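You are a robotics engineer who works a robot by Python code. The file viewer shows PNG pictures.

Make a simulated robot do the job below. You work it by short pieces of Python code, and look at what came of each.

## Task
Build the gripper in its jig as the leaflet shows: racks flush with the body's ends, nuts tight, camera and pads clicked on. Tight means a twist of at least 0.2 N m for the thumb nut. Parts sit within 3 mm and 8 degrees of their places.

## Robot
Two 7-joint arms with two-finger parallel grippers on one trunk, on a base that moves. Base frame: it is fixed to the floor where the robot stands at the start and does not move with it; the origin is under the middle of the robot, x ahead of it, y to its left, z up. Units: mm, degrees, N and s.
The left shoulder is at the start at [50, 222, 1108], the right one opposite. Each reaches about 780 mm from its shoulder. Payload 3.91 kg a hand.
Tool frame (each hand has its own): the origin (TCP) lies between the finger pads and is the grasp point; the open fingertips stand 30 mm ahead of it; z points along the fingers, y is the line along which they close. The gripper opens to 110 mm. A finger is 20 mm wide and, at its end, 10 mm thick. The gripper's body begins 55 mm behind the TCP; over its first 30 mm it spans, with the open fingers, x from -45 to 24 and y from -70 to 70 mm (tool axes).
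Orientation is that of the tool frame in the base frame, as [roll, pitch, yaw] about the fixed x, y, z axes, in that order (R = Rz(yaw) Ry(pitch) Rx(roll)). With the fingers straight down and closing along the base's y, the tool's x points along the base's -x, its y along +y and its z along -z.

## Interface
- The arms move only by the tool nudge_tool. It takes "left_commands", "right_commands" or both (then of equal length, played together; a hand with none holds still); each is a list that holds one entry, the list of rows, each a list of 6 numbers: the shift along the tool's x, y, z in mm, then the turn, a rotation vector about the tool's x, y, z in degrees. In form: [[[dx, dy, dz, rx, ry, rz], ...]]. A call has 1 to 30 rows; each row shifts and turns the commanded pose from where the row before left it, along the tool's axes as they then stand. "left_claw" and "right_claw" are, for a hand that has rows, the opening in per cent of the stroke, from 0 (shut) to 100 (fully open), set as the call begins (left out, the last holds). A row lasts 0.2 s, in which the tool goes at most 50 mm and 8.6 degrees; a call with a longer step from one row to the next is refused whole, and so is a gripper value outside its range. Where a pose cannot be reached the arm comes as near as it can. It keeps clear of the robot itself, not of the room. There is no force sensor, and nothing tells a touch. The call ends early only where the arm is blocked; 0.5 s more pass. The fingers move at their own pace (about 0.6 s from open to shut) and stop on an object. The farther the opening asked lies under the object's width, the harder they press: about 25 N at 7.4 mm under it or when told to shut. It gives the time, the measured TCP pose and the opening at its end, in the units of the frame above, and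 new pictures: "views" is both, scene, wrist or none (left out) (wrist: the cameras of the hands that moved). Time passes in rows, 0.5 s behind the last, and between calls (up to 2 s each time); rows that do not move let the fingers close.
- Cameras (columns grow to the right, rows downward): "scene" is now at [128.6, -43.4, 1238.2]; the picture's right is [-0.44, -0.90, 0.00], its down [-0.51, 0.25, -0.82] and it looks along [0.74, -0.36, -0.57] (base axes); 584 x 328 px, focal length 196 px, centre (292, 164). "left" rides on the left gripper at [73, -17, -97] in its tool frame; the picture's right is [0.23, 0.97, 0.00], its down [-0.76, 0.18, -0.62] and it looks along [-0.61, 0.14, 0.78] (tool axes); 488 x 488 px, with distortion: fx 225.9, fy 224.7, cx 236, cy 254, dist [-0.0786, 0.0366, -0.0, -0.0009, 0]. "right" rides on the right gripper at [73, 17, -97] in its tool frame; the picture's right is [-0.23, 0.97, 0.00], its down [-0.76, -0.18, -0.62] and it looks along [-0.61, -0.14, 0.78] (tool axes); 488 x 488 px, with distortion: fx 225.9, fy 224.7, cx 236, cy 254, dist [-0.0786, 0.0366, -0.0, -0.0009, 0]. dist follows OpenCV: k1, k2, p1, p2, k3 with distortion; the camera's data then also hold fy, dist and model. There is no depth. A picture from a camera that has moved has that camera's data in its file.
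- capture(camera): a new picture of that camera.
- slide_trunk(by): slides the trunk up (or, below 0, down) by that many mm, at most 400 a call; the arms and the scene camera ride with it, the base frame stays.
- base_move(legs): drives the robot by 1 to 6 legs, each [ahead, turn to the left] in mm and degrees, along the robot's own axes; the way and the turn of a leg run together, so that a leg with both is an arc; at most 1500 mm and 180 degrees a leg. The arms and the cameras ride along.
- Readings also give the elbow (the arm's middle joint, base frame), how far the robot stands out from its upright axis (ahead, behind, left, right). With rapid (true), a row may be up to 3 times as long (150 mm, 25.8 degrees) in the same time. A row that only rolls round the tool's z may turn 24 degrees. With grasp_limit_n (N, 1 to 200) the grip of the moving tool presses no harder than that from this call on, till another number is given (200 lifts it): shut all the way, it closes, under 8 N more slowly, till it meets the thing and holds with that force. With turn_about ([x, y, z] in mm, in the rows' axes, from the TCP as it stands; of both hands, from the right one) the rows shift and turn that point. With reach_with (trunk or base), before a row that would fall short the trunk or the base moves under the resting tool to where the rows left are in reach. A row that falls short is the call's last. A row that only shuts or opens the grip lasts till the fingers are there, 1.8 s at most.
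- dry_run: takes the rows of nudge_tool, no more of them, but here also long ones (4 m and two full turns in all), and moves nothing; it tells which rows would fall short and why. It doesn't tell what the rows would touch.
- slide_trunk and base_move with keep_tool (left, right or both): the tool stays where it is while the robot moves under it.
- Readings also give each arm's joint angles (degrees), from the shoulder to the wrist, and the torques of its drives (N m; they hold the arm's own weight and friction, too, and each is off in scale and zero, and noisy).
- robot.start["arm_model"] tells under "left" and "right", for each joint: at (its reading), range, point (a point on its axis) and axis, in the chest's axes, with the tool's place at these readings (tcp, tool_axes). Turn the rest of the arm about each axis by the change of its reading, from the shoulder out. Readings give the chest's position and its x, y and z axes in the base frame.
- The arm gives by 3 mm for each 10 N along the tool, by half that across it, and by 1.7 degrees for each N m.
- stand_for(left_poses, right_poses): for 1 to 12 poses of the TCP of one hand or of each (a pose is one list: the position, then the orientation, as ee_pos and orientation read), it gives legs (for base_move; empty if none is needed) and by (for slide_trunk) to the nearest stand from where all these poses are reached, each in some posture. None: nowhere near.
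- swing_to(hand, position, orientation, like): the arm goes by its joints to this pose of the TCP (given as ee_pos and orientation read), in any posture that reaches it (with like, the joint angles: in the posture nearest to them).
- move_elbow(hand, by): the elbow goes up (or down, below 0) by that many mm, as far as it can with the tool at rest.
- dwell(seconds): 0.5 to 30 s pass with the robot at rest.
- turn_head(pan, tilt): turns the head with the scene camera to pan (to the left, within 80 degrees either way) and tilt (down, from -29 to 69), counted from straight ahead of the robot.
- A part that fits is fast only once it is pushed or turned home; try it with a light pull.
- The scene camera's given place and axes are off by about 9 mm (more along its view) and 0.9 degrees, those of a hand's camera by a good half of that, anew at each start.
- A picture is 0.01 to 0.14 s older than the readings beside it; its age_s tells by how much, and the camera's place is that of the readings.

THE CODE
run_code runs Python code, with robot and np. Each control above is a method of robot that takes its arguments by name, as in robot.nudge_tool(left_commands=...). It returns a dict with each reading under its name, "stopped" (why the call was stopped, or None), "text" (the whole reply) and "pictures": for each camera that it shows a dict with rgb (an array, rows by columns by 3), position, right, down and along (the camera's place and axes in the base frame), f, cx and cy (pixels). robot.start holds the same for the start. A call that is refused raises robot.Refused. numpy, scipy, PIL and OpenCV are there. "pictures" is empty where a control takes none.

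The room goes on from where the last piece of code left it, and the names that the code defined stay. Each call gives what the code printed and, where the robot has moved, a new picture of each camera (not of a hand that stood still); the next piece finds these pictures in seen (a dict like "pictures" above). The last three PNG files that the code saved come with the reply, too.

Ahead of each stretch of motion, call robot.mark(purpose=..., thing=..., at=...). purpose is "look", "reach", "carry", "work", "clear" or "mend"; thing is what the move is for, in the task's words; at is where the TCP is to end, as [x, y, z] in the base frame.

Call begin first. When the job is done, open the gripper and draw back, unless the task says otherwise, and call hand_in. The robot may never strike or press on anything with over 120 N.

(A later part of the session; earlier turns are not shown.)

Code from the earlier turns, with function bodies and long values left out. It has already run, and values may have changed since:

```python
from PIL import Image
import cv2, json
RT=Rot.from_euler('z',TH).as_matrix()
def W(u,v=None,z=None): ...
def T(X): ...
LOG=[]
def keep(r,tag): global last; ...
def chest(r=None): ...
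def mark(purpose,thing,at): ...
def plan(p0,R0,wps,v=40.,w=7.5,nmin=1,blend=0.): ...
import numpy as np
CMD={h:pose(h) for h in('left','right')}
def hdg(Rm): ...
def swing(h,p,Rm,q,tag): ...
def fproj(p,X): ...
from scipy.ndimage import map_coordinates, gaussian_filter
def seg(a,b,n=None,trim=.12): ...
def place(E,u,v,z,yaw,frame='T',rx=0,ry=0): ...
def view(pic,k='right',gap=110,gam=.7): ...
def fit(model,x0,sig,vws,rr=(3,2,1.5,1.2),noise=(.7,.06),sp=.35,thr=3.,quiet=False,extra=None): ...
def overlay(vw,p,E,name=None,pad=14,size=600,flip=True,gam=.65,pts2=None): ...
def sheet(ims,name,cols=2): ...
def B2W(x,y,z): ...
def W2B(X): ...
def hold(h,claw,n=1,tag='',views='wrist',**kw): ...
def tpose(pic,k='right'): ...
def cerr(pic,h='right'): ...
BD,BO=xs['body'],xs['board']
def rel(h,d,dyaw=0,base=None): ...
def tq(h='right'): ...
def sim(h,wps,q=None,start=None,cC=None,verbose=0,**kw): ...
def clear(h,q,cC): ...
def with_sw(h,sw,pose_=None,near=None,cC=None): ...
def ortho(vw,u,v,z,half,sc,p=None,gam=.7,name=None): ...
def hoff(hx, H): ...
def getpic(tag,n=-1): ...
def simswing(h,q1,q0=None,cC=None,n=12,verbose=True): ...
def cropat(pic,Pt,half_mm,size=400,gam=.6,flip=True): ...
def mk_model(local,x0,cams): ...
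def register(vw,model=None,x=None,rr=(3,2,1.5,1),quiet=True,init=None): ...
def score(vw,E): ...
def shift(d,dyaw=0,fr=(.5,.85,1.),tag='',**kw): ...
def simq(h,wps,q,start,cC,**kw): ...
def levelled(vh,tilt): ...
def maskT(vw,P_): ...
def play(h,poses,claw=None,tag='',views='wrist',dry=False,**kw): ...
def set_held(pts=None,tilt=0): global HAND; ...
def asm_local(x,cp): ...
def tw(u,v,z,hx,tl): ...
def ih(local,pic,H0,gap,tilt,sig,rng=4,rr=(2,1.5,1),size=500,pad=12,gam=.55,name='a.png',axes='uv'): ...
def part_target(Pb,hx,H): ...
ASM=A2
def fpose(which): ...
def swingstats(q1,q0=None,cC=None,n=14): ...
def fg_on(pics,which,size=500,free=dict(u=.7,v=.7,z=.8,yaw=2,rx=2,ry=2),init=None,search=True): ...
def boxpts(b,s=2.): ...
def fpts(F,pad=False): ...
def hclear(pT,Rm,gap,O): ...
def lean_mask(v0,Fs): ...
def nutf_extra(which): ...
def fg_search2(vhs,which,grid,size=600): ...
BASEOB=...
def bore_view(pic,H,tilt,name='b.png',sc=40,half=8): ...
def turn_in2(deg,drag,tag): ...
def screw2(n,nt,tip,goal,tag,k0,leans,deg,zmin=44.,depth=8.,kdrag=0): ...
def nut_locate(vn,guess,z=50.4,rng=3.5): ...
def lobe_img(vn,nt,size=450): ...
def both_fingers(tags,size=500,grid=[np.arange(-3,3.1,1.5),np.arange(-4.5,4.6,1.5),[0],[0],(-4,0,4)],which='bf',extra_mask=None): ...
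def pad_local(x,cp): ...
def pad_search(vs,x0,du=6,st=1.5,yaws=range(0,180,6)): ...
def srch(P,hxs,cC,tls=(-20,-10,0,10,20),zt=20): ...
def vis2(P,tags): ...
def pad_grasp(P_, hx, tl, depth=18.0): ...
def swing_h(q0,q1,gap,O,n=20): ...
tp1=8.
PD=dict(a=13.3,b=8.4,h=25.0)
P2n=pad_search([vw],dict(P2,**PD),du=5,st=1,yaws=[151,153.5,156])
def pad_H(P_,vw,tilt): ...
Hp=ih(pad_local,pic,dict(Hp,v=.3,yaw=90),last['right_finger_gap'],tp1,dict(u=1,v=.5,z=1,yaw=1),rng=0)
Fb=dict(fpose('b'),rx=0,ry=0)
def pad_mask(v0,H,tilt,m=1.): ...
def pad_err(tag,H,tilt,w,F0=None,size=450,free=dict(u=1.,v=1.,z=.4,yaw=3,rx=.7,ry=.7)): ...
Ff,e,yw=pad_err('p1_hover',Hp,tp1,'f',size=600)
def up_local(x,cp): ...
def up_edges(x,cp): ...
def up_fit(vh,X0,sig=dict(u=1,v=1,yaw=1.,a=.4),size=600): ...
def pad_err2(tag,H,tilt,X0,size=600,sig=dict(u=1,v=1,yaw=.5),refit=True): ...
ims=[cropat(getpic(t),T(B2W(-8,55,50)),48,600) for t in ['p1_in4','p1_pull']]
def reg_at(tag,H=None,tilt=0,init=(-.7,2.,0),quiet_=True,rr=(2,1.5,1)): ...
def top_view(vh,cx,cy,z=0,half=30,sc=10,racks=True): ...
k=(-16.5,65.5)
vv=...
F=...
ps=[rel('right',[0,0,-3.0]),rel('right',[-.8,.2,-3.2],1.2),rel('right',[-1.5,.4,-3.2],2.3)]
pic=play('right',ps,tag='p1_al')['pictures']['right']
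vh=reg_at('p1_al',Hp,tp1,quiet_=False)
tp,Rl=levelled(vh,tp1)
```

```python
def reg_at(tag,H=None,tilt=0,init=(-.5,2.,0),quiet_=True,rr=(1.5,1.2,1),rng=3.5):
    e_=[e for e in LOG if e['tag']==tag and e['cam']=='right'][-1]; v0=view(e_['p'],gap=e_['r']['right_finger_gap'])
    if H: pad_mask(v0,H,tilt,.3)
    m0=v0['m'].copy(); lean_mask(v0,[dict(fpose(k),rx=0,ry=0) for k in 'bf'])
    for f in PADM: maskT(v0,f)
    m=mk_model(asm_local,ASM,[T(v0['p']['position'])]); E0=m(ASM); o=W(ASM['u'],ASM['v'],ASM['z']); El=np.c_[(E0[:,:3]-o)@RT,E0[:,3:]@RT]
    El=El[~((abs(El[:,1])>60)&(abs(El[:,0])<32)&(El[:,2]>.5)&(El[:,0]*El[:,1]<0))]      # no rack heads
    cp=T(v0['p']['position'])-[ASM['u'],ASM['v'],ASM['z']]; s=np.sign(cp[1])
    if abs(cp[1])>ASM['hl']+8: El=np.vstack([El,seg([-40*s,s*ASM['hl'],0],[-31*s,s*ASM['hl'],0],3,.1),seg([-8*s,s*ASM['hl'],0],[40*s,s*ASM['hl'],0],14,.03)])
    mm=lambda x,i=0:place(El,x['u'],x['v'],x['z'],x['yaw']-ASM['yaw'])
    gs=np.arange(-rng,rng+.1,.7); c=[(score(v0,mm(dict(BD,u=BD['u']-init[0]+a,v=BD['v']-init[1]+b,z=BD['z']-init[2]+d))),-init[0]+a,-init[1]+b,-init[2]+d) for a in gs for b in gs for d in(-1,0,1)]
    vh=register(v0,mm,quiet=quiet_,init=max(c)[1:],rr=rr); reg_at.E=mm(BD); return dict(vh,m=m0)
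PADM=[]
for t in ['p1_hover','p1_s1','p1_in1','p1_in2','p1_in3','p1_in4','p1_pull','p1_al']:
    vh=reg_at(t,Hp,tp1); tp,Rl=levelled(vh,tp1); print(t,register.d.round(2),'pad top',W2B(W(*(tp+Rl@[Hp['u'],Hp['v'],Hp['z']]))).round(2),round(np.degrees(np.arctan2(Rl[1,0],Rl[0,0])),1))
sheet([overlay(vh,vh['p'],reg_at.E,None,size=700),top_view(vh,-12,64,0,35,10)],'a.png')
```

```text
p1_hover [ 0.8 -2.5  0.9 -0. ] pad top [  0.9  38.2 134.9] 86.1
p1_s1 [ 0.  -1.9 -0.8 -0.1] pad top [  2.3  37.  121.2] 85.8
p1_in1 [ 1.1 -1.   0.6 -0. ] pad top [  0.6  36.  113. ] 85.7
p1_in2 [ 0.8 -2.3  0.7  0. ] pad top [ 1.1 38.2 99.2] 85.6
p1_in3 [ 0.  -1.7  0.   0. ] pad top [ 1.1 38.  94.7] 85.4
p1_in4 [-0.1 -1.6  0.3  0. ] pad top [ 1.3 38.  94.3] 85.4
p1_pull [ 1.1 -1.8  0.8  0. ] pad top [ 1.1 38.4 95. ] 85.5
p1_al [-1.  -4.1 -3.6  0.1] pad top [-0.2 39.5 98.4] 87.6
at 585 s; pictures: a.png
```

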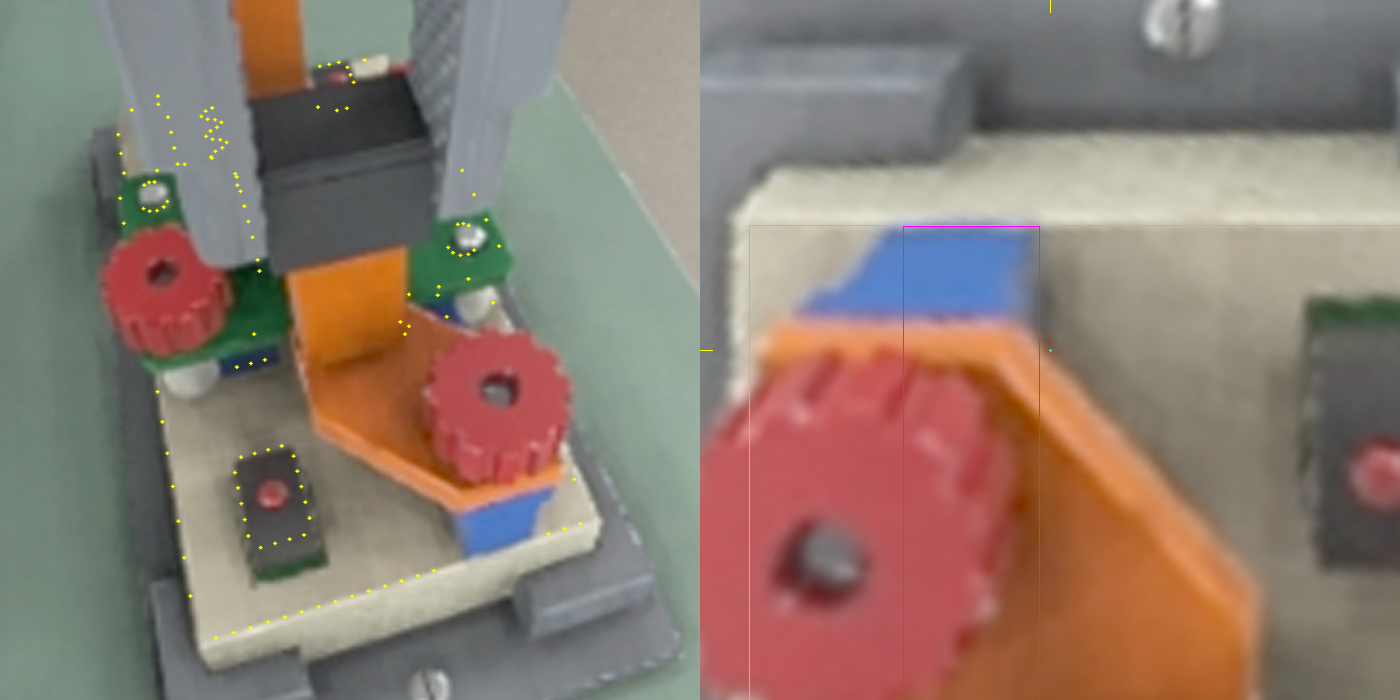

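```python
set_held()
hx2=P2n['yaw']+90-360; print(hx2)
p0=T(CMD['right'][0]); R0=CMD['right'][1]; h0=hdg(R0)
padf=boxpts((-13.3,13.3,-8.4,8.4,-25,0))+T(B2W(0,39.3,94.6))
OBall=np.vstack([BASEOB,fpts(Fb),fpts(fpose('f')),padf])
for tl in (0,4,8):
    g=pad_grasp(P2n,hx2,tl); print('tilt',tl,g.round(1))
    wps=[(W(*(p0+[0,0,34])),R0),tw(p0[0]+4,p0[1]-25,p0[2]+44,h0-30,tl),tw(150,-50,1040,0,tl),tw(195,-135,1015,-75,tl),tw(g[0]-10,g[1]-10,g[2]+75,hx2,tl),tw(g[0]-2,g[1]-3,g[2]+42,hx2,tl)]
    q=sim('right',wps,verbose=6 if tl==4 else 0); q=sim('right',[tw(*g,hx2,tl)],q=q,start=wps[-1])
    for sw in (30,40,50,60):
        q1=with_sw('right',sw,wps[-1],near=np.array([-12,109,-44,134,59,-38,148.]))
        if q1 is None: continue
        print('  sw',sw,q1.round().astype(int).tolist(),[round(x) for x in clear('right',q1,chest())[:2]]); sim('right',[tw(*g,hx2,tl)],q=q1,start=wps[-1])
```

```text
-117.0328772742258
tilt 0 [ 234.6 -168.6  889.6]
 sim: arm 51 hand 24 err 0.0 jm 0 elbow_u 352 sw 26 q [-19, 127, -39, 140, 63, -26, 154]
 sim: arm 30 hand 19 err 0.0 jm 16 elbow_u 355 sw 32 q [-24, 115, -36, 135, 55, -32, 156]
  sw 30 [-15, 124, -41, 140, 65, -29, 151] [52, 24]
 sim: arm 30 hand 19 err 0.0 jm 19 elbow_u 368 sw 35 q [-19, 113, -39, 135, 57, -34, 153]
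  sw 40 [-2, 117, -48, 140, 68, -38, 144] [52, 24]
 sim: arm 30 hand 19 err 0.0 jm 25 elbow_u 398 sw 43 q [-5, 108, -49, 135, 59, -40, 147]
  sw 50 [16, 112, -61, 140, 69, -47, 139] [52, 24]
 sim: arm 30 hand 19 err 0.0 jm 30 elbow_u 427 sw 50 q [13, 104, -64, 135, 60, -46, 142]
  sw 60 [42, 108, -81, 140, 68, -56, 134] [46, 24]
 sim: arm 20 hand 19 err 0.0 jm 34 elbow_u 456 sw 56 q [39, 103, -86, 135, 61, -51, 138]
tilt 4 [ 233.9 -170.   889.5]
   [126, 49, 1004] [-35, 113, 4, 78, 125, -68, -125] sw 52 el [335, -84, 1314] cl 133 115 e 0.0
   [129, 34, 1035] [-20, 115, -8, 86, 124, -66, -101] sw 53 el [355, -95, 1339] cl 147 131 e 0.0
   [135, 8, 1039] [-12, 120, -19, 96, 125, -57, -74] sw 47 el [361, -110, 1369] cl 167 116 e 0.0
   [143, -23, 1039] [-9, 128, -26, 106, 129, -48, -49] sw 39 el [357, -130, 1402] cl 166 102 e 0.0
   [152, -53, 1039] [-10, 137, -30, 115, 134, -38, -25] sw 30 el [340, -153, 1435] cl 158 102 e 0.0
   [166, -80, 1031] [-11, 142, -34, 124, 134, -29, 2] sw 23 el [325, -171, 1454] cl 142 92 e 0.0
   [180, -107, 1023] [-12, 147, -35, 131, 129, -23, 32] sw 19 el [311, -184, 1466] cl 128 85 e 0.0
   [195, -134, 1014] [-11, 146, -35, 138, 111, -22, 74] sw 20 el [316, -183, 1465] cl 114 62 e 0.0
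   [211, -160, 987] [-15, 141, -35, 142, 84, -23, 124] sw 22 el [315, -161, 1445] cl 94 47 e 0.0
   [230, -175, 941] [-15, 124, -37, 143, 62, -36, 156] sw 33 el [352, -113, 1378] cl 65 33 e 0.0
   [232, -173, 931] [-16, 122, -37, 142, 60, -37, 157] sw 34 el [355, -108, 1368] cl 59 30 e 0.0
 sim: arm 59 hand 30 err 1.6 jm 0 elbow_u 361 sw 34 q [-16, 122, -37, 142, 60, -37, 157]
 sim: arm 38 hand 23 err 0.0 jm 14 elbow_u 368 sw 39 q [-22, 111, -35, 136, 52, -42, 158]
  sw 30 [-20, 124, -36, 142, 59, -34, 160] [59, 30]
 sim: arm 38 hand 23 err 0.0 jm 11 elbow_u 357 sw 36 q [-26, 113, -32, 136, 51, -39, 160]
  sw 40 [-8, 117, -42, 142, 62, -42, 152] [59, 30]
 sim: arm 38 hand 23 err 0.0 jm 18 elbow_u 389 sw 44 q [-12, 107, -42, 136, 54, -45, 154]
  sw 50 [9, 111, -54, 142, 63, -51, 146] [59, 30]
 sim: arm 37 hand 23 err 0.0 jm 23 elbow_u 416 sw 51 q [6, 103, -57, 136, 55, -51, 149]
  sw 60 [35, 107, -75, 142, 63, -59, 141] [50, 30]
 sim: arm 25 hand 23 err 0.0 jm 28 elbow_u 445 sw 57 q [32, 101, -80, 136, 55, -56, 144]
tilt 8 [ 233.1 -171.5  889.2]
 sim: arm 66 hand 35 err 7.5 jm 0 elbow_u 387 sw 46 q [-7, 113, -40, 143, 58, -51, 156]
 sim: arm 46 hand 28 err 0.0 jm 16 elbow_u 394 sw 50 q [-12, 103, -40, 138, 50, -54, 156]
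  sw 30 [-25, 125, -30, 143, 54, -39, 168] [66, 36]
 sim: arm 46 hand 28 err 0.0 jm 6 elbow_u 359 sw 41 q [-28, 110, -28, 138, 49, -48, 163]
  sw 40 [-15, 117, -35, 143, 57, -47, 160] [66, 36]
 sim: arm 46 hand 28 err 0.0 jm 12 elbow_u 378 sw 45 q [-21, 106, -33, 138, 50, -51, 159]
  sw 50 [0, 110, -45, 143, 59, -55, 153] [66, 36]
 sim: arm 40 hand 28 err 0.0 jm 18 elbow_u 404 sw 52 q [-4, 101, -47, 138, 51, -56, 154]
  sw 60 [26, 105, -67, 143, 59, -63, 147] [54, 36]
 sim: arm 26 hand 28 err 0.0 jm 22 elbow_u 432 sw 58 q [23, 98, -71, 138, 51, -60, 150]
at 585 s; pictures: none, as the robot has not moved
```

```python
tp2=2.; g=pad_grasp(P2n,hx2,tp2); pre=tw(g[0]-2,g[1]-3,g[2]+42,hx2,tp2)
for dz in (36,50,65):
    up=[(W(*(p0+[0,0,30])),R0),(W(*(p0+[3,-6,dz])),R0)]
    qa=sim('right',up)
    for sw in (35,45):
        q1=with_sw('right',sw,pre,near=np.array([-12,109,-44,134,59,-38,148.])); o=swing_h(qa,q1,44,OBall,24)
        print(dz,sw,q1.round().astype(int).tolist(),swingstats(q1,qa,n=24),'hclear',round(min(a[1] for a in o),1))
        if dz==50 and sw==45:
            simswing('right',q1,qa); print([round(a[1]) for a in o])
```

```text
sim: arm 135 hand 119 err 0.0 jm 33 elbow_u 348 sw 55 q [-27, 112, 0, 80, 124, -71, -123]
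36 35 [-12, 120, -41, 141, 63, -36, 152] (54, -3, 931, 43) hclear -5.0
36 45 [3, 114, -50, 141, 65, -44, 145] (52, -3, 931, 45) hclear -5.0
 sim: arm 133 hand 115 err 0.0 jm 30 elbow_u 350 sw 56 q [-25, 113, -1, 80, 124, -73, -122]
50 35 [-12, 120, -41, 141, 63, -36, 152] (54, -4, 931, 46) hclear -5.0
50 45 [3, 114, -50, 141, 65, -44, 145] (53, -2, 931, 48) hclear -1.2
   [129, 43, 1044] [-0.01, -0.14, -0.99] el [350, -90, 1329] 141 132
   [143, 36, 1028] [0.06, -0.09, -0.99] el [354, -92, 1330] 141 114
   [156, 27, 1013] [0.1, -0.05, -0.99] el [359, -93, 1332] 142 100
   [168, 17, 999] [0.14, -0.0, -0.99] el [363, -94, 1333] 140 88
   [179, 5, 987] [0.17, 0.03, -0.99] el [368, -96, 1335] 131 74
   [190, -9, 975] [0.18, 0.07, -0.98] el [372, -97, 1336] 117 66
   [199, -25, 964] [0.18, 0.09, -0.98] el [377, -99, 1337] 104 52
   [207, -43, 955] [0.18, 0.11, -0.98] el [382, -100, 1337] 91 33
   [214, -64, 946] [0.16, 0.12, -0.98] el [387, -102, 1338] 79 17
   [220, -87, 940] [0.13, 0.11, -0.98] el [391, -104, 1338] 68 4
   [225, -113, 935] [0.1, 0.1, -0.99] el [396, -106, 1339] 59 -2
   [229, -141, 932] [0.06, 0.07, -1.0] el [401, -107, 1339] 53 14
   [232, -172, 932] [0.02, 0.03, -1.0] el [406, -109, 1339] 55 27
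 swing: arm 53 hand -2 minz 932
[33, 23, 14, 6, -1, -1, 5, 12, 19, 21, 20, 24, 32, 29, 28, 29, 32, 35, 39, 44, 48, 54, 62, 74, 86]
 sim: arm 133 hand 114 err 0.0 jm 30 elbow_u 353 sw 57 q [-22, 114, -1, 80, 124, -75, -122]
65 35 [-12, 120, -41, 141, 63, -36, 152] (54, -3, 931, 50) hclear -1.4
65 45 [3, 114, -50, 141, 65, -44, 145] (53, -3, 932, 51) hclear 2.3
at 585 s; pictures: none, as the robot has not moved
```

```python
for dz in (42,52):
  up=[(W(*(p0+[0,0,dz])),R0)]; qa=sim('right',up)
  for mid in ((195,-120,1020),(200,-135,1030)):
    pm=tw(*mid,hx2,tp2)
    for sw in (40,50,60):
        q1=with_sw('right',sw,pm,near=np.array([0,115,-40,134,90,-50,110.])); 
        if q1 is None: continue
        o=swing_h(qa,q1,44,OBall,24)
        print(dz,mid,sw,q1.round().astype(int).tolist(),swingstats(q1,qa,n=24),'hclear',round(min(a[1] for a in o),1))
        if dz==52: q,st=simq('right',[tw(g[0]-8,g[1]-4,g[2]+70,hx2,tp2),pre,tw(*g,hx2,tp2)],q1,pm,chest()); print('    ',st,q.round())
```

```text
sim: arm 134 hand 117 err 0.0 jm 31 elbow_u 342 sw 55 q [-29, 113, 1, 78, 125, -72, -124]
42 (195, -120, 1020) 40 [3, 131, -36, 133, 105, -43, 117] (119, 66, 1020, 13) hclear 18.9
42 (195, -120, 1020) 50 [12, 124, -39, 133, 100, -52, 120] (119, 66, 1020, 4) hclear 19.6
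42 (195, -120, 1020) 60 [24, 117, -45, 133, 95, -61, 121] (102, 66, 1020, 9) hclear 20.9
42 (200, -135, 1030) 40 [6, 133, -37, 137, 106, -44, 118] (120, 69, 1030, 16) hclear 23.2
42 (200, -135, 1030) 50 [15, 126, -39, 137, 101, -53, 121] (120, 68, 1030, 8) hclear 23.3
42 (200, -135, 1030) 60 [26, 119, -45, 137, 96, -62, 123] (95, 67, 1030, 7) hclear 24.0
 sim: arm 133 hand 115 err 0.0 jm 30 elbow_u 344 sw 55 q [-27, 114, 1, 78, 125, -73, -124]
52 (195, -120, 1020) 40 [3, 131, -36, 133, 105, -43, 117] (119, 66, 1020, 12) hclear 23.2
     {'arm': 34, 'hand': 21, 'err': np.float64(0.0), 'jm': 16, 'j6': 34, 'j4': 141, 'dq': 10, 'sw': 40} [-16. 110. -40. 136.  55. -40. 153.]
52 (195, -120, 1020) 50 [12, 124, -39, 133, 100, -52, 120] (119, 66, 1020, 3) hclear 25.0
     {'arm': 34, 'hand': 21, 'err': np.float64(0.0), 'jm': 23, 'j6': 44, 'j4': 141, 'dq': 8, 'sw': 47} [ -1. 105. -52. 136.  57. -45. 148.]
52 (195, -120, 1020) 60 [24, 117, -45, 133, 95, -61, 121] (102, 66, 1020, 10) hclear 27.3
     {'arm': 33, 'hand': 21, 'err': np.float64(0.0), 'jm': 27, 'j6': 49, 'j4': 141, 'dq': 6, 'sw': 51} [ 13. 103. -63. 136.  57. -49. 145.]
52 (200, -135, 1030) 40 [6, 133, -37, 137, 106, -44, 118] (120, 69, 1030, 15) hclear 30.3
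     {'arm': 34, 'hand': 21, 'err': np.float64(0.0), 'jm': 14, 'j6': 34, 'j4': 142, 'dq': 10, 'sw': 40} [-15. 109. -41. 136.  55. -40. 153.]
52 (200, -135, 1030) 50 [15, 126, -39, 137, 101, -53, 121] (120, 68, 1030, 6) hclear 30.7
     {'arm': 34, 'hand': 21, 'err': np.float64(0.0), 'jm': 21, 'j6': 45, 'j4': 142, 'dq': 8, 'sw': 47} [ -0. 105. -52. 136.  57. -46. 148.]
52 (200, -135, 1030) 60 [26, 119, -45, 137, 96, -62, 123] (95, 67, 1030, 7) hclear 31.6
     {'arm': 33, 'hand': 21, 'err': np.float64(0.0), 'jm': 27, 'j6': 49, 'j4': 142, 'dq': 7, 'sw': 51} [ 14. 103. -64. 136.  57. -49. 145.]
at 585 s; pictures: none, as the robot has not moved
```

```python
up=[(W(*(p0+[0,0,48])),R0)]
ps=[CMD['right']]*2+plan(*CMD['right'],up,20,4,1,0); print(len(ps))
mark('clear','pad',up[-1][0])
pic=play('right',ps,claw=40,tag='p1_off')['pictures']['right']; cerr(pic)
PADM=[[T(B2W(a,39.3+b,c)) for a in(-15,15) for b in(-10,10) for c in(68,96)]]
vh=reg_at('p1_off',quiet_=False); print(register.d)
Pf=dict(zip('uvz',T(B2W(0,39,94.6))),yaw=0,**PD); m=mk_model(pad_local,Pf,[T(vh['p']['position'])]); Pf=fit(m,Pf,dict(u=1.5,v=1.5,z=.7,yaw=3),[vh],noise=None,rr=(2,1.5,1)); print(W2B(W(Pf['u'],Pf['v'],Pf['z'])).round(2))
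sheet([overlay(vh,vh['p'],np.vstack([reg_at.E,m(Pf)]),None,size=700),top_view(vh,-12,64,0,35,10)],'a.png')
```

```text
5
right t=586.5 T=[ 127.6   48.8 1043.3] err=[ 1.3 -0.6  0.9] rot=[ 0.2 -0.   0. ] gap=44.1 elbow=[ 344.7  -88.1 1329.1] q=[-27, 114, 0, 79, 126, -72, -124] stop=None
  true-cmd [-0.36, 1.73, 0.25] [0.16, -0.03, 0.01]
u=125.08(0.10) v=8.65(0.13) z=882.78(0.31) yaw=-0.28(0.09)
  n/med [(77, 0.26)] 
[-0.2 -0.4 -0.9 -0.2]
u=124.58(0.19) v=48.31(0.37) z=977.88(0.64) yaw=-0.40(0.82)
  n/med [(13, 0.09)] 
[-0.8 39.3 94.2]
at 586 s; pictures: scene, right, a.png
```

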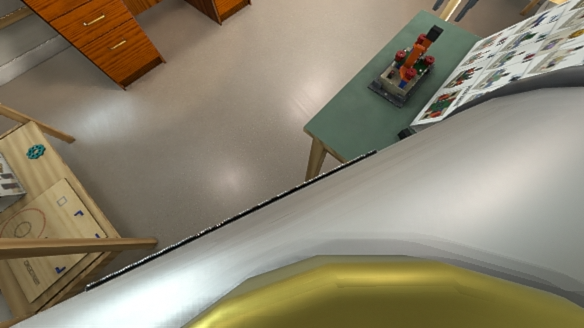

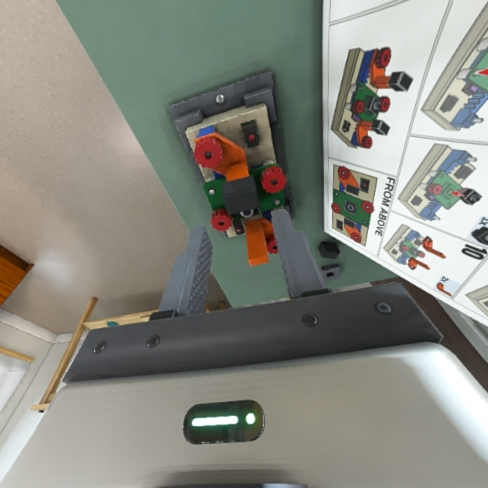

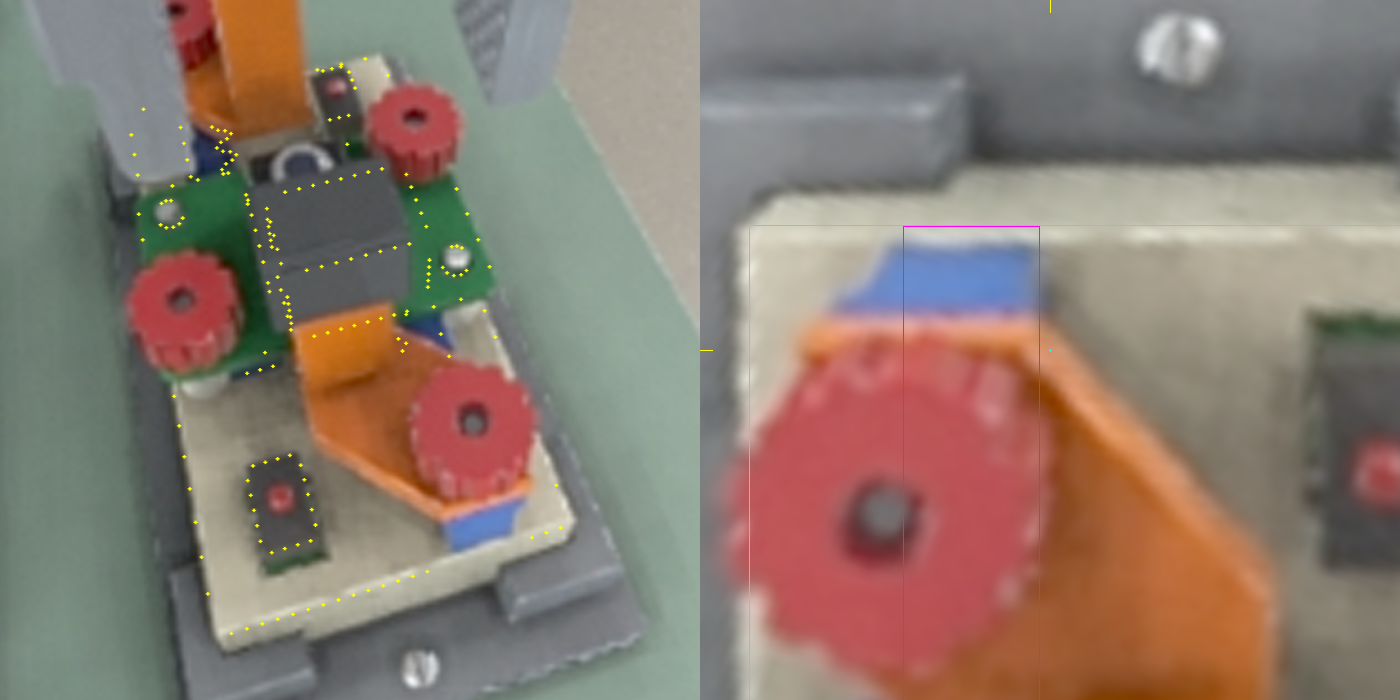

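```python
qa=np.array(last['right_joint angles'],float); pm=tw(195,-120,1020,hx2,tp2)
q1=with_sw('right',50,pm,near=np.array([12,124,-39,133,100,-52,120.])); print(q1.round(),swingstats(q1,qa,n=24),min(a[1] for a in swing_h(qa,q1,44,OBall,24)))
mark('reach','pad',W(*g))
swing('right',*pm,q1,'p2_mid')
wps=[tw(g[0]-8,g[1]-4,g[2]+70,hx2,tp2),pre]
sim('right',wps,verbose=2)
ps=plan(*CMD['right'],wps,30,5,1,1.); print(len(ps))
t=play('right',ps,dry=True)
if 'every row is in reach' in t:
    pic=play('right',ps,tag='p2_pre')['pictures']['right']; cerr(pic); print(clear('right',np.array(last['right_joint angles']),chest()))
    vw=view(pic,gap=44,gam=.55); P2m=pad_search([vw],dict(P2n),du=4,st=1,yaws=[151,153,155])
    m=mk_model(pad_local,P2m,[T(vw['p']['position'])]); P2m=fit(m,P2m,dict(u=2,v=2,z=.7,yaw=3),[vw],noise=None,rr=(2,1.5,1),thr=2.); overlay(vw,vw['p'],m(P2m),'a.png',size=500,pad=20,gam=.5)
```

```text
[ 12. 124. -39. 133. 100. -53. 119.] (119, 66, 1020, 3) 23.813282868875294
right t=591.6 T=[ 194.7 -119.  1021.2] err=[-0.3  1.   1.2] rot=[-0.   0.1  0.2] gap=44.1 elbow=[ 422.6 -140.6 1383.6] q=[13, 124, -39, 133, 100, -53, 119] stop=None
   [198, -126, 1013] [12, 124, -40, 134, 98, -51, 121] sw 50 el [420, -140, 1385] cl 113 61 e 0.0
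   [212, -150, 986] [9, 122, -44, 139, 87, -47, 130] sw 47 el [413, -134, 1379] cl 90 46 e 0.0
   [225, -168, 957] [6, 119, -48, 142, 74, -44, 140] sw 45 el [408, -121, 1361] cl 71 31 e 0.0
   [232, -172, 932] [3, 114, -51, 141, 66, -44, 145] sw 45 el [407, -110, 1339] cl 55 27 e 0.0
 sim: arm 55 hand 27 err 0.0 jm 23 elbow_u 420 sw 45 q [3, 114, -51, 141, 66, -44, 145]
5
every row is in reach
right t=592.9 T=[ 232.7 -173.4  930.5] err=[ 0.5 -1.1 -1.1] rot=[-0.1  0.2  0.2] gap=44.1 elbow=[ 410.1 -109.3 1334.1] q=[4, 114, -51, 141, 65, -44, 145] stop=None
  true-cmd [0.48, 0.6, -1.37] [-0.03, 0.21, 0.16]
(np.float64(55.268981388806935), np.float64(28.039897872922772), array([ 407.9, -109.6, 1337.3]))
[[1165.9, 155.0, 235.5, -165.5], [1150.5, 151.0, 235.5, -165.5], [1149.5, 153.0, 235.5, -165.5]]
u=235.98(0.16) v=-165.09(0.21) z=874.16(0.45) yaw=153.06(0.46)
  n/med [(54, 0.16)]
at 593 s; pictures: scene, right, a.png
```

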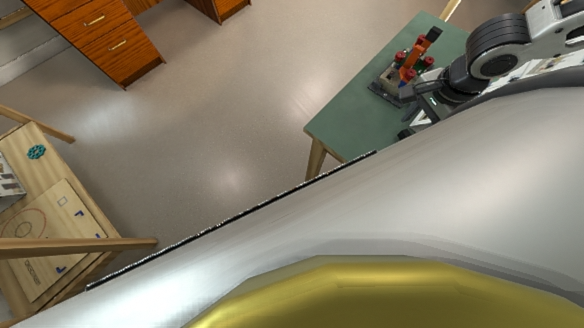

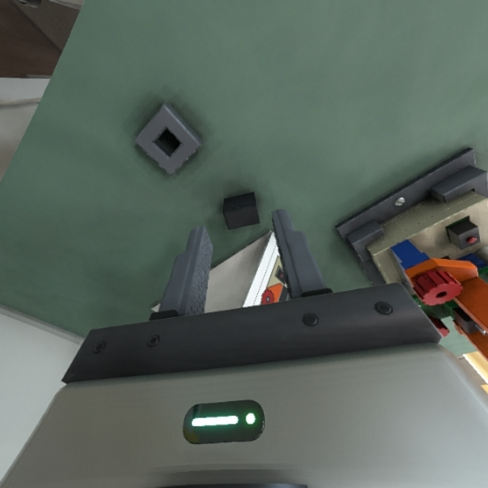

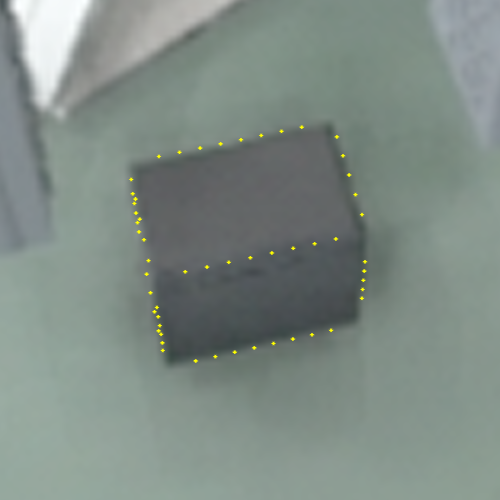

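```python
print('leaflet corner px',fproj(vw['p'],W(229,-128,852)[None]).round(1))
hx2=P2m['yaw']+90-360
g=pad_grasp(P2m,hx2,tp2)-[.5,1.,0.]; print(g.round(2))
wps=[tw(g[0],g[1],g[2]+20,hx2,tp2),tw(*g,hx2,tp2)]; sim('right',wps)
ps=plan(*CMD['right'],wps,16,4,1,.5); print(len(ps))
t=play('right',ps,dry=True)
if 'every row is in reach' in t:
    pic=play('right',ps,tag='p2_at')['pictures']['right']; cerr(pic); tq()
    Hq=pad_H(P2m,view(pic,gap=44),tp2); print({k:round(float(v),2) for k,v in Hq.items()})
    Hq=ih(pad_local,pic,Hq,44,tp2,dict(u=1,v=1,z=1,yaw=2),rng=0)
```

```text
leaflet corner px [[272.2 227.7]]
[ 234.2 -167.9  888.9]
 sim: arm 33 hand 20 err 0.0 jm 25 elbow_u 407 sw 47 q [1, 105, -53, 136, 57, -46, 147]
4
every row is in reach
right t=594.1 T=[ 234.1 -168.2  887.6] err=[-0.1 -0.3 -1.3] rot=[-0.1  0.   0.1] gap=44.1 elbow=[ 407.4  -92.8 1293.7] q=[1, 105, -54, 135, 57, -45, 147] stop=None
  true-cmd [-0.27, 0.69, -1.52] [-0.08, 0.15, 0.1]
  torques [2.9, 13.82, 2.43, 1.73, -0.05, 0.01, 0.03]
{'u': -2.89, 'v': 0.88, 'z': -13.2, 'yaw': 89.9, 'a': 13.3, 'b': 8.4, 'h': 25.0}
u=-2.28(0.24) v=0.77(0.07) z=-14.37(0.34) yaw=90.47(0.38)
  n/med [(52, 0.2)]
at 594 s; pictures: scene, right, a.png
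```

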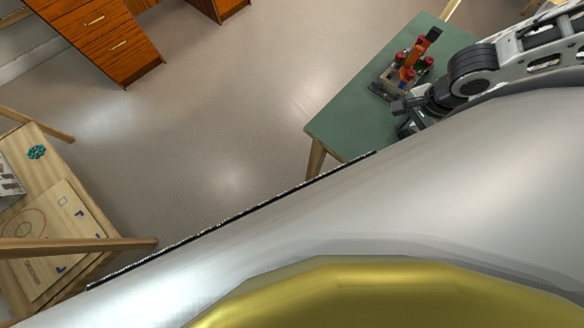

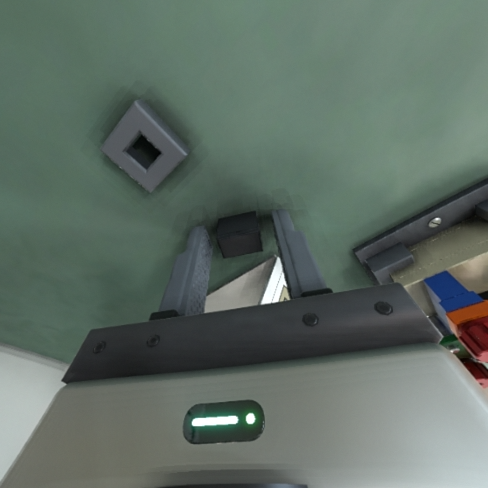

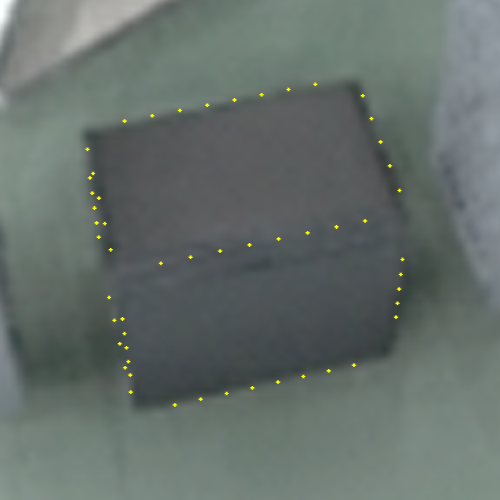

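```python
pic=hold('right',0,n=1,tag='p2_grip')['pictures']['right']; cerr(pic)
Hq=ih(pad_local,pic,dict(Hq,v=.3,yaw=90,z=-14.3),last['right_finger_gap'],tp2,dict(u=1,z=.2),rng=0)
set_held([[Hq['u']+a,Hq['v']+b,Hq['z']+c] for a in(-8.4,8.4) for b in(-13.3,13.3) for c in(0,-25)],tp2)
hxt=-90.
tg=part_target((0.9,-37.5,91.5+20+25),hxt,Hq)-[-.5,2.5,.3]; print(tg.round(1))
p0=T(CMD['right'][0])
wps=[tw(p0[0]-1,p0[1]-1,p0[2]+32,hx2,tp2),tw(205,-145,975,-112,tp2),tw(165,-90,1027,-100,tp2),tw(tg[0]+8,tg[1]-10,tg[2]+2,hxt,tp2),tw(*tg,hxt,tp2)]
sim('right',wps,verbose=2)
ps=plan(*CMD['right'],wps,32,6,1,.9); print(len(ps))
for p_,R_ in ps:
    pt=T(p_); bot=pt+hoff(hdg(R_),dict(Hq,z=Hq['z']-25)); print(pt.round(),round(hclear(pt,R_,26.5,OBall)),round(np.linalg.norm(OBall-bot,axis=1).min()))
t=play('right',ps,dry=True)
```

```text
right t=595.0 T=[ 233.6 -167.4  889.3] err=[-0.7  0.6  0.4] rot=[-0.1  0.   0.1] gap=26.4 elbow=[ 405.4  -96.  1295.8] q=[1, 105, -53, 135, 57, -45, 147] stop=None
  true-cmd [-0.69, 1.18, 0.31] [-0.01, 0.09, 0.1]
u=-2.09(0.15) z=-14.42(0.19)
  n/med [(20, 0.17)] 
[ 126.4  -33.1 1034.3]
   [234, -168, 899] [2, 107, -53, 137, 59, -45, 147] sw 47 el [408, -98, 1304] cl 38 21 e 0.0
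   [225, -162, 934] [4, 114, -49, 139, 69, -45, 140] sw 47 el [408, -110, 1337] cl 58 18 e 0.0
   [209, -147, 966] [6, 118, -44, 137, 82, -47, 129] sw 48 el [408, -120, 1359] cl 82 38 e 0.0
   [191, -126, 992] [8, 120, -39, 133, 92, -50, 116] sw 50 el [410, -125, 1368] cl 108 54 e 0.0
   [173, -101, 1015] [9, 119, -33, 127, 99, -56, 104] sw 54 el [411, -124, 1365] cl 135 80 e 0.0
   [154, -72, 1030] [7, 115, -27, 120, 102, -62, 93] sw 59 el [407, -115, 1351] cl 139 104 e 0.0
   [132, -41, 1035] [1, 110, -17, 111, 102, -68, 83] sw 64 el [397, -102, 1327] cl 138 125 e 0.0
   [126, -33, 1034] [-3, 108, -13, 108, 101, -69, 83] sw 66 el [393, -98, 1319] cl 132 129 e 0.0
 sim: arm 38 hand 18 err 0.0 jm 25 elbow_u 411 sw 66 q [-3, 108, -13, 108, 101, -69, 83]
9
[ 234. -168.  905.] 64 138
[ 226. -162.  933.] 76 120
[ 213. -151.  959.] 70 102
[ 199. -136.  982.] 65 84
[ 184. -116. 1002.] 62 72
[ 169.  -95. 1019.] 48 68
[ 153.  -71. 1030.] 32 42
[ 136.  -46. 1035.] 27 22
[ 126.  -33. 1034.] 26 20
every row is in reach
at 595 s; pictures: scene, right, a.png
```

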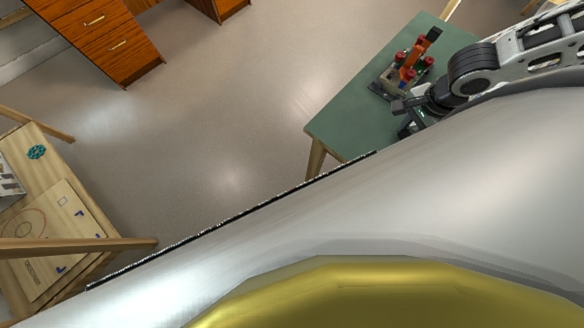

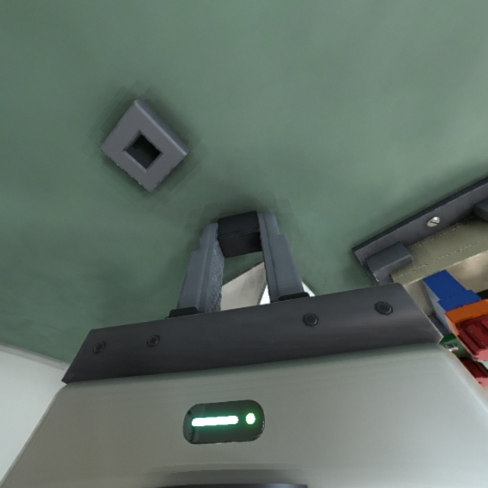

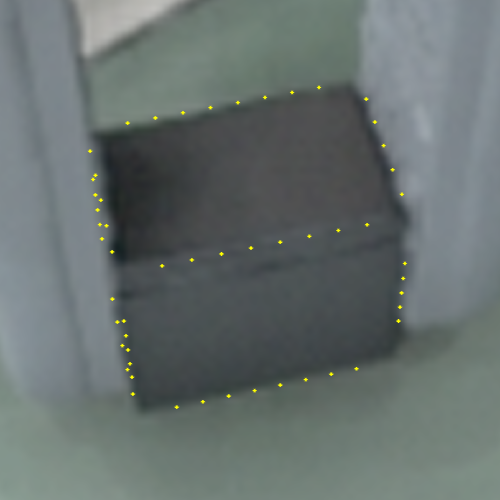

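```python
tg[2]+=3
wps=[tw(p0[0]-2,p0[1]-2,p0[2]+32,hx2,tp2),tw(203,-149,975,-112,tp2),tw(165,-92,1029,-100,tp2),tw(tg[0]+8,tg[1]-10,tg[2]+1,hxt,tp2),tw(*tg,hxt,tp2)]
sim('right',wps); ps=plan(*CMD['right'],wps,32,6,1,.9)
t=play('right',ps,dry=True)
if 'every row is in reach' in t:
    mark('carry','pad',W(tg[0],tg[1],tg[2]-45))
    pic=play('right',ps,tag='p2_hover')['pictures']['right']; cerr(pic); tq()
    Image.fromarray((255*(pic['rgb'][::-1,::-1]/255.)**.6).astype(np.uint8)).resize((976,976),Image.BICUBIC).save('b.png')
    Hq2=ih(pad_local,pic,Hq,26.4,tp2,dict(u=1,z=.2),rng=0)
```

```text
sim: arm 38 hand 20 err 0.0 jm 25 elbow_u 412 sw 66 q [-2, 108, -13, 108, 101, -70, 82]
every row is in reach
right t=597.3 T=[ 127.5  -33.2 1036.8] err=[ 1.1 -0.1 -0.5] rot=[-0.  -0.1 -0.1] gap=26.4 elbow=[ 395.9  -97.6 1318.9] q=[-2, 108, -13, 108, 101, -71, 83] stop=None
  true-cmd [-1.65, 0.87, -0.47] [-0.07, 0.01, 0.05]
  torques [6.31, 16.56, 4.21, -0.73, -0.06, 0.03, 0.0]
u=-2.06(0.16) z=-14.58(0.19)
  n/med [(22, 0.39)]
at 597 s; pictures: scene, right, b.png, a.png
```

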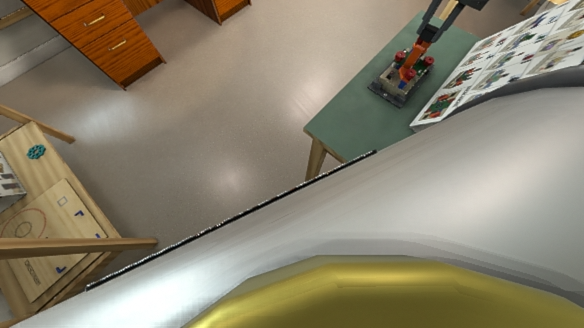

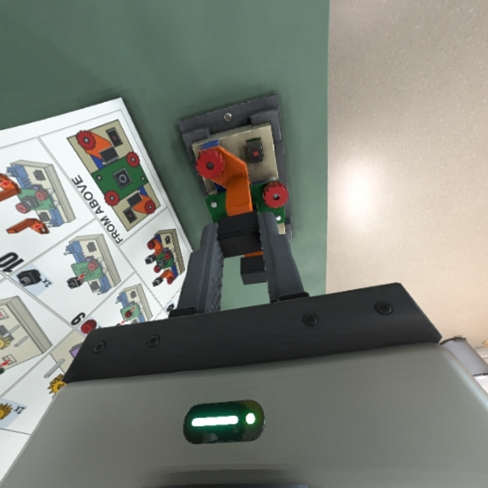

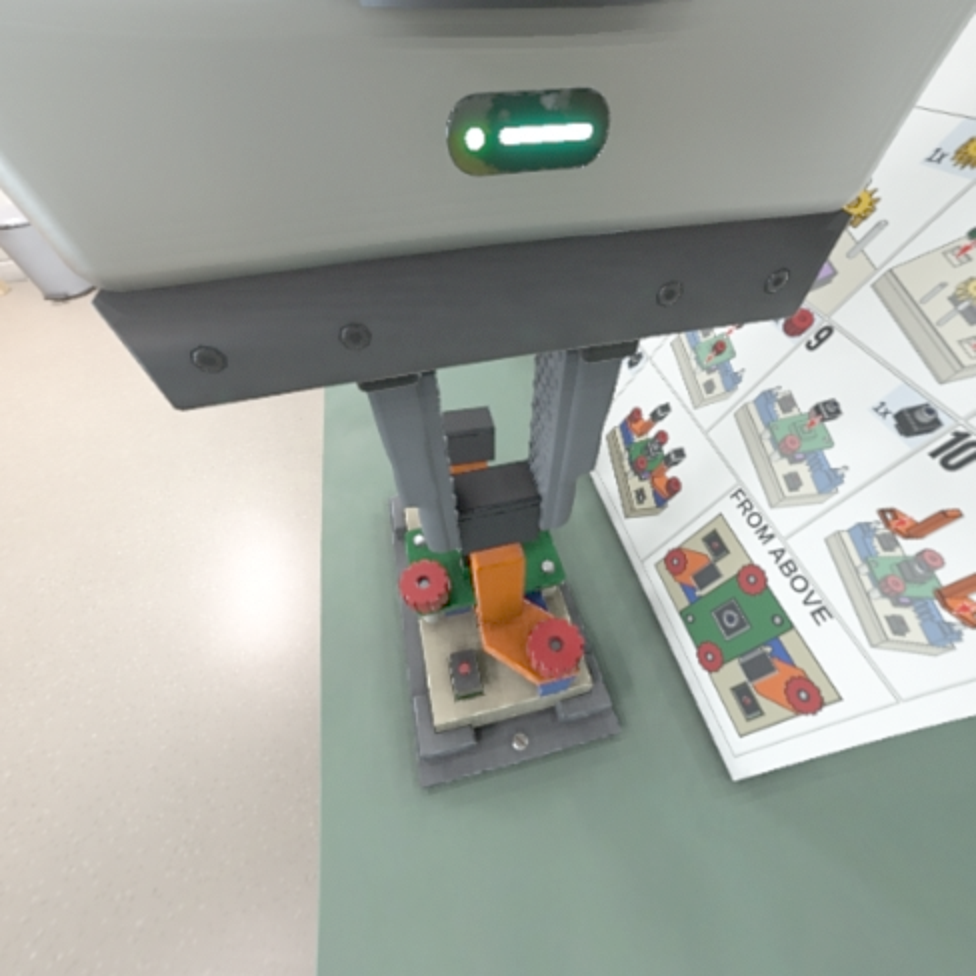

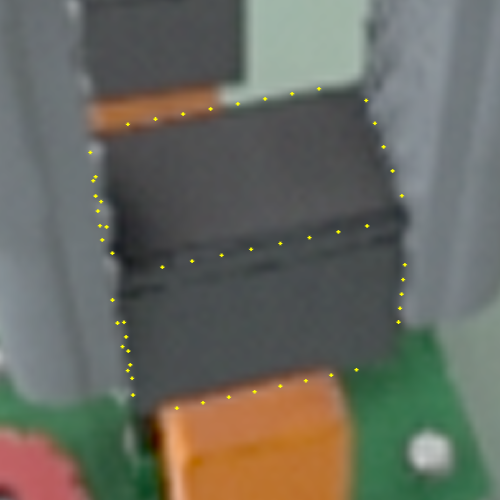

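```python
Hq.update(u=-2.1,z=-14.4)
def pad_err3(tag,H,tilt,X0,size=600,sig=dict(u=1,v=1,yaw=.5),search=False):
    vh=reg_at(tag,H,tilt); print('reg',register.d.round(2)); ov=overlay(vh,vh['p'],reg_at.E,None,size=size)
    if search:
        m=mk_model(up_edges,X0,[T(vh['p']['position'])]); gs=np.arange(-3,3.1,.5)
        _,a,b=max((score(vh,m(dict(X0,u=X0['u']+a,v=X0['v']+b))),a,b) for a in gs for b in gs); X0=dict(X0,u=X0['u']+a,v=X0['v']+b)
    X=up_fit(vh,X0,sig,size); U=np.array([X['u'],X['v'],X['z']])
    tp,Rl=levelled(vh,tilt); bot=tp+Rl@[H['u'],H['v'],H['z']-25]; yw=(np.degrees(np.arctan2(Rl[1,0],Rl[0,0]))+H['yaw']-X['yaw']+90)%180-90
    print('top',W2B(W(*U)).round(2).tolist(),'pad bottom',W2B(W(*bot)).round(2).tolist(),'move by',(U-bot)[:2].round(2).tolist(),'gap',round(bot[2]-U[2],2),'yaw err',round(yw,2),'lean',np.degrees(Rl[:2,2]).round(2).tolist(),'tcp-cmd',(tp-T(CMD['right'][0])).round(2).tolist())
    sheet([up_fit.img,ov],'a.png'); pad_err3.vh=vh; return X,U-bot,yw
Xb=dict(zip('uvz',T(B2W(.9,-37.5,91.6))),yaw=0,a=10.3,b=5.)
Xb,e,yw=pad_err3('p2_hover',Hq,tp2,Xb,sig=dict(u=1,v=1,yaw=2,a=.3),search=True,size=700)
sheet([top_view(pad_err3.vh,12,-64,0,35,10)],'b.png',1)
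```

```text
reg [ 0.1  0.4  0.8 -0.1]
u=125.42(0.06) v=-30.47(0.14) yaw=-2.70(1.16) a=10.32(0.07)
  n/med [(40, 0.11)] 
top [0.12, -39.5, 91.6] pad bottom [-0.3, -39.55, 112.91] move by [0.42, 0.05] gap 21.31 yaw err 2.86 lean [0.01, 0.07] tcp-cmd [-1.69, 0.49, -1.31]
at 597 s; pictures: a.png, b.png
```

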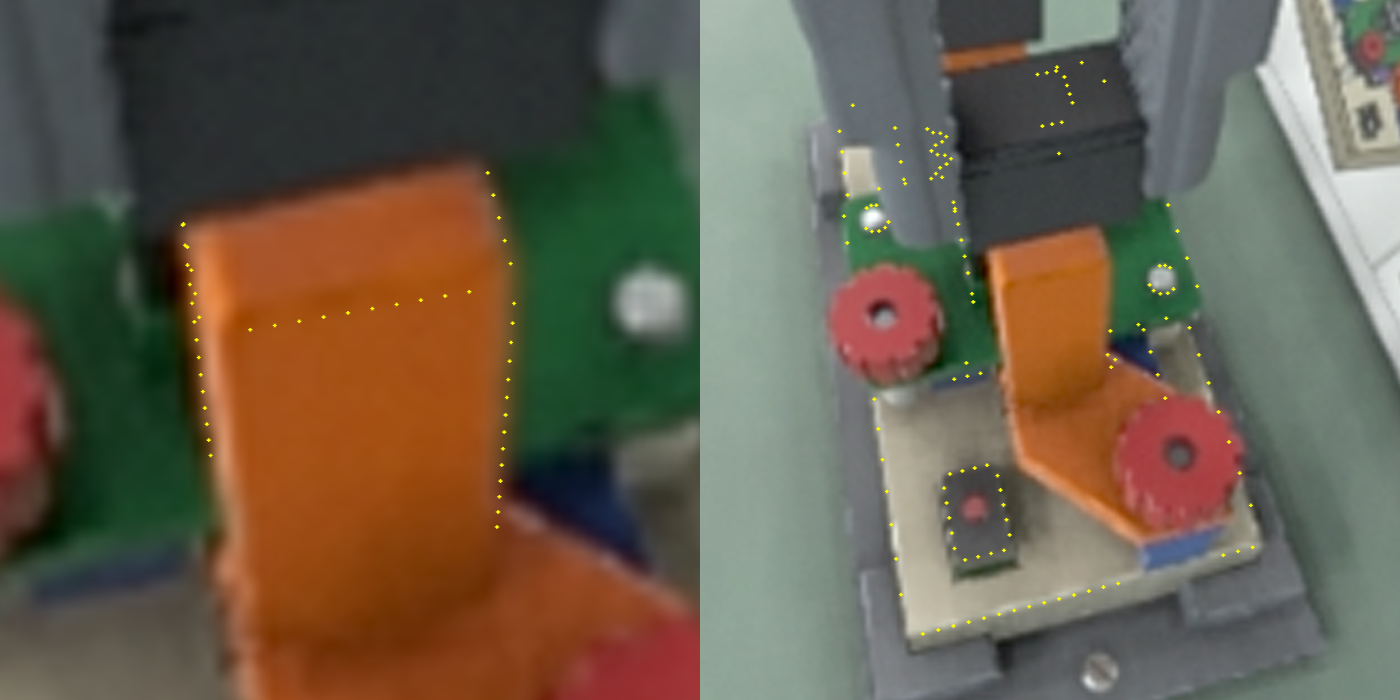

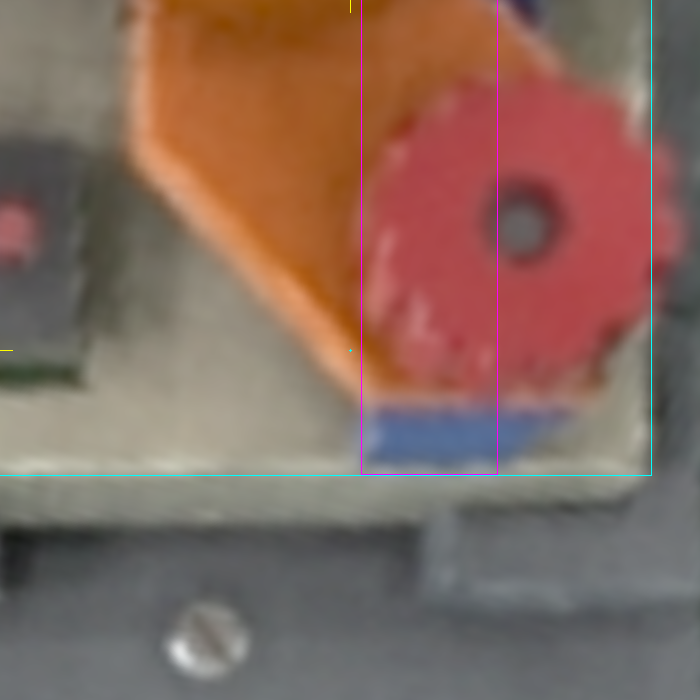

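```python
def prof(vh,cx,ys,z,yaw=0,xs=np.linspace(-7,7,15)):
    out=[]
    for y in ys:
        X=np.array([B2W(cx+x,y+x*np.tan(np.radians(yaw)),z) for x in xs]); uv=fproj(vh['p'],X)-.5
        out.append([map_coordinates(vh['raw']['rgb'][...,c].astype(float),[uv[:,1],uv[:,0]],order=1).mean() for c in range(3)])
    return np.array(out)
vb=pad_err3.vh; ys=np.arange(-32,-47,-.5)
for y,c in zip(ys,prof(vb,.1,ys,91.6)): print(y,c.round().astype(int).tolist(),end=' | ')
print()
vf_=reg_at('p1_hover',Hp,tp1); ys=np.arange(34,47,.5)
for y,c in zip(ys,prof(vf_,1.2,ys,91.6,-3)): print(y,c.round().astype(int).tolist(),end=' | ')
sheet([ortho(vb,*T(B2W(0,-39,91.6)),16,20,gam=.8),ortho(vf_,*T(B2W(0,39,91.6)),16,20,gam=.8)[::-1,::-1],ortho(vb,*T(B2W(5,-55,33.9)),32,10,gam=.8),ortho(vf_,*T(B2W(-5,55,33.9)),32,10,gam=.8)[::-1,::-1]],'a.png')
```

```text
-32.0 [28, 31, 31] | -32.5 [28, 31, 31] | -33.0 [29, 30, 31] | -33.5 [30, 29, 29] | -34.0 [33, 27, 25] | -34.5 [41, 27, 22] | -35.0 [58, 31, 21] | -35.5 [83, 42, 26] | -36.0 [111, 56, 33] | -36.5 [132, 64, 35] | -37.0 [142, 65, 32] | -37.5 [147, 64, 28] | -38.0 [149, 63, 26] | -38.5 [150, 63, 24] | -39.0 [151, 63, 24] | -39.5 [152, 63, 24] | -40.0 [153, 64, 24] | -40.5 [153, 64, 24] | -41.0 [154, 64, 23] | -41.5 [154, 64, 21] | -42.0 [153, 64, 18] | -42.5 [150, 61, 13] | -43.0 [147, 59, 10] | -43.5 [146, 58, 8] | -44.0 [146, 59, 8] | -44.5 [148, 60, 10] | -45.0 [149, 61, 12] | -45.5 [149, 61, 12] | -46.0 [149, 61, 13] | -46.5 [149, 61, 13] | 
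34.0 [118, 57, 31] | 34.5 [128, 57, 26] | 35.0 [134, 56, 21] | 35.5 [137, 55, 18] | 36.0 [138, 55, 16] | 36.5 [139, 55, 15] | 37.0 [139, 55, 15] | 37.5 [140, 55, 15] | 38.0 [140, 55, 15] | 38.5 [140, 55, 15] | 39.0 [141, 55, 14] | 39.5 [143, 56, 13] | 40.0 [147, 57, 13] | 40.5 [154, 61, 14] | 41.0 [164, 68, 17] | 41.5 [174, 73, 17] | 42.0 [184, 78, 17] | 42.5 [194, 83, 16] | 43.0 [201, 87, 15] | 43.5 [205, 88, 13] | 44.0 [206, 88, 11] | 44.5 [206, 87, 10] | 45.0 [206, 87, 10] | 45.5 [206, 87, 10] | 46.0 [205, 87, 10] | 46.5 [204, 87, 10] |
at 597 s; pictures: a.png
```

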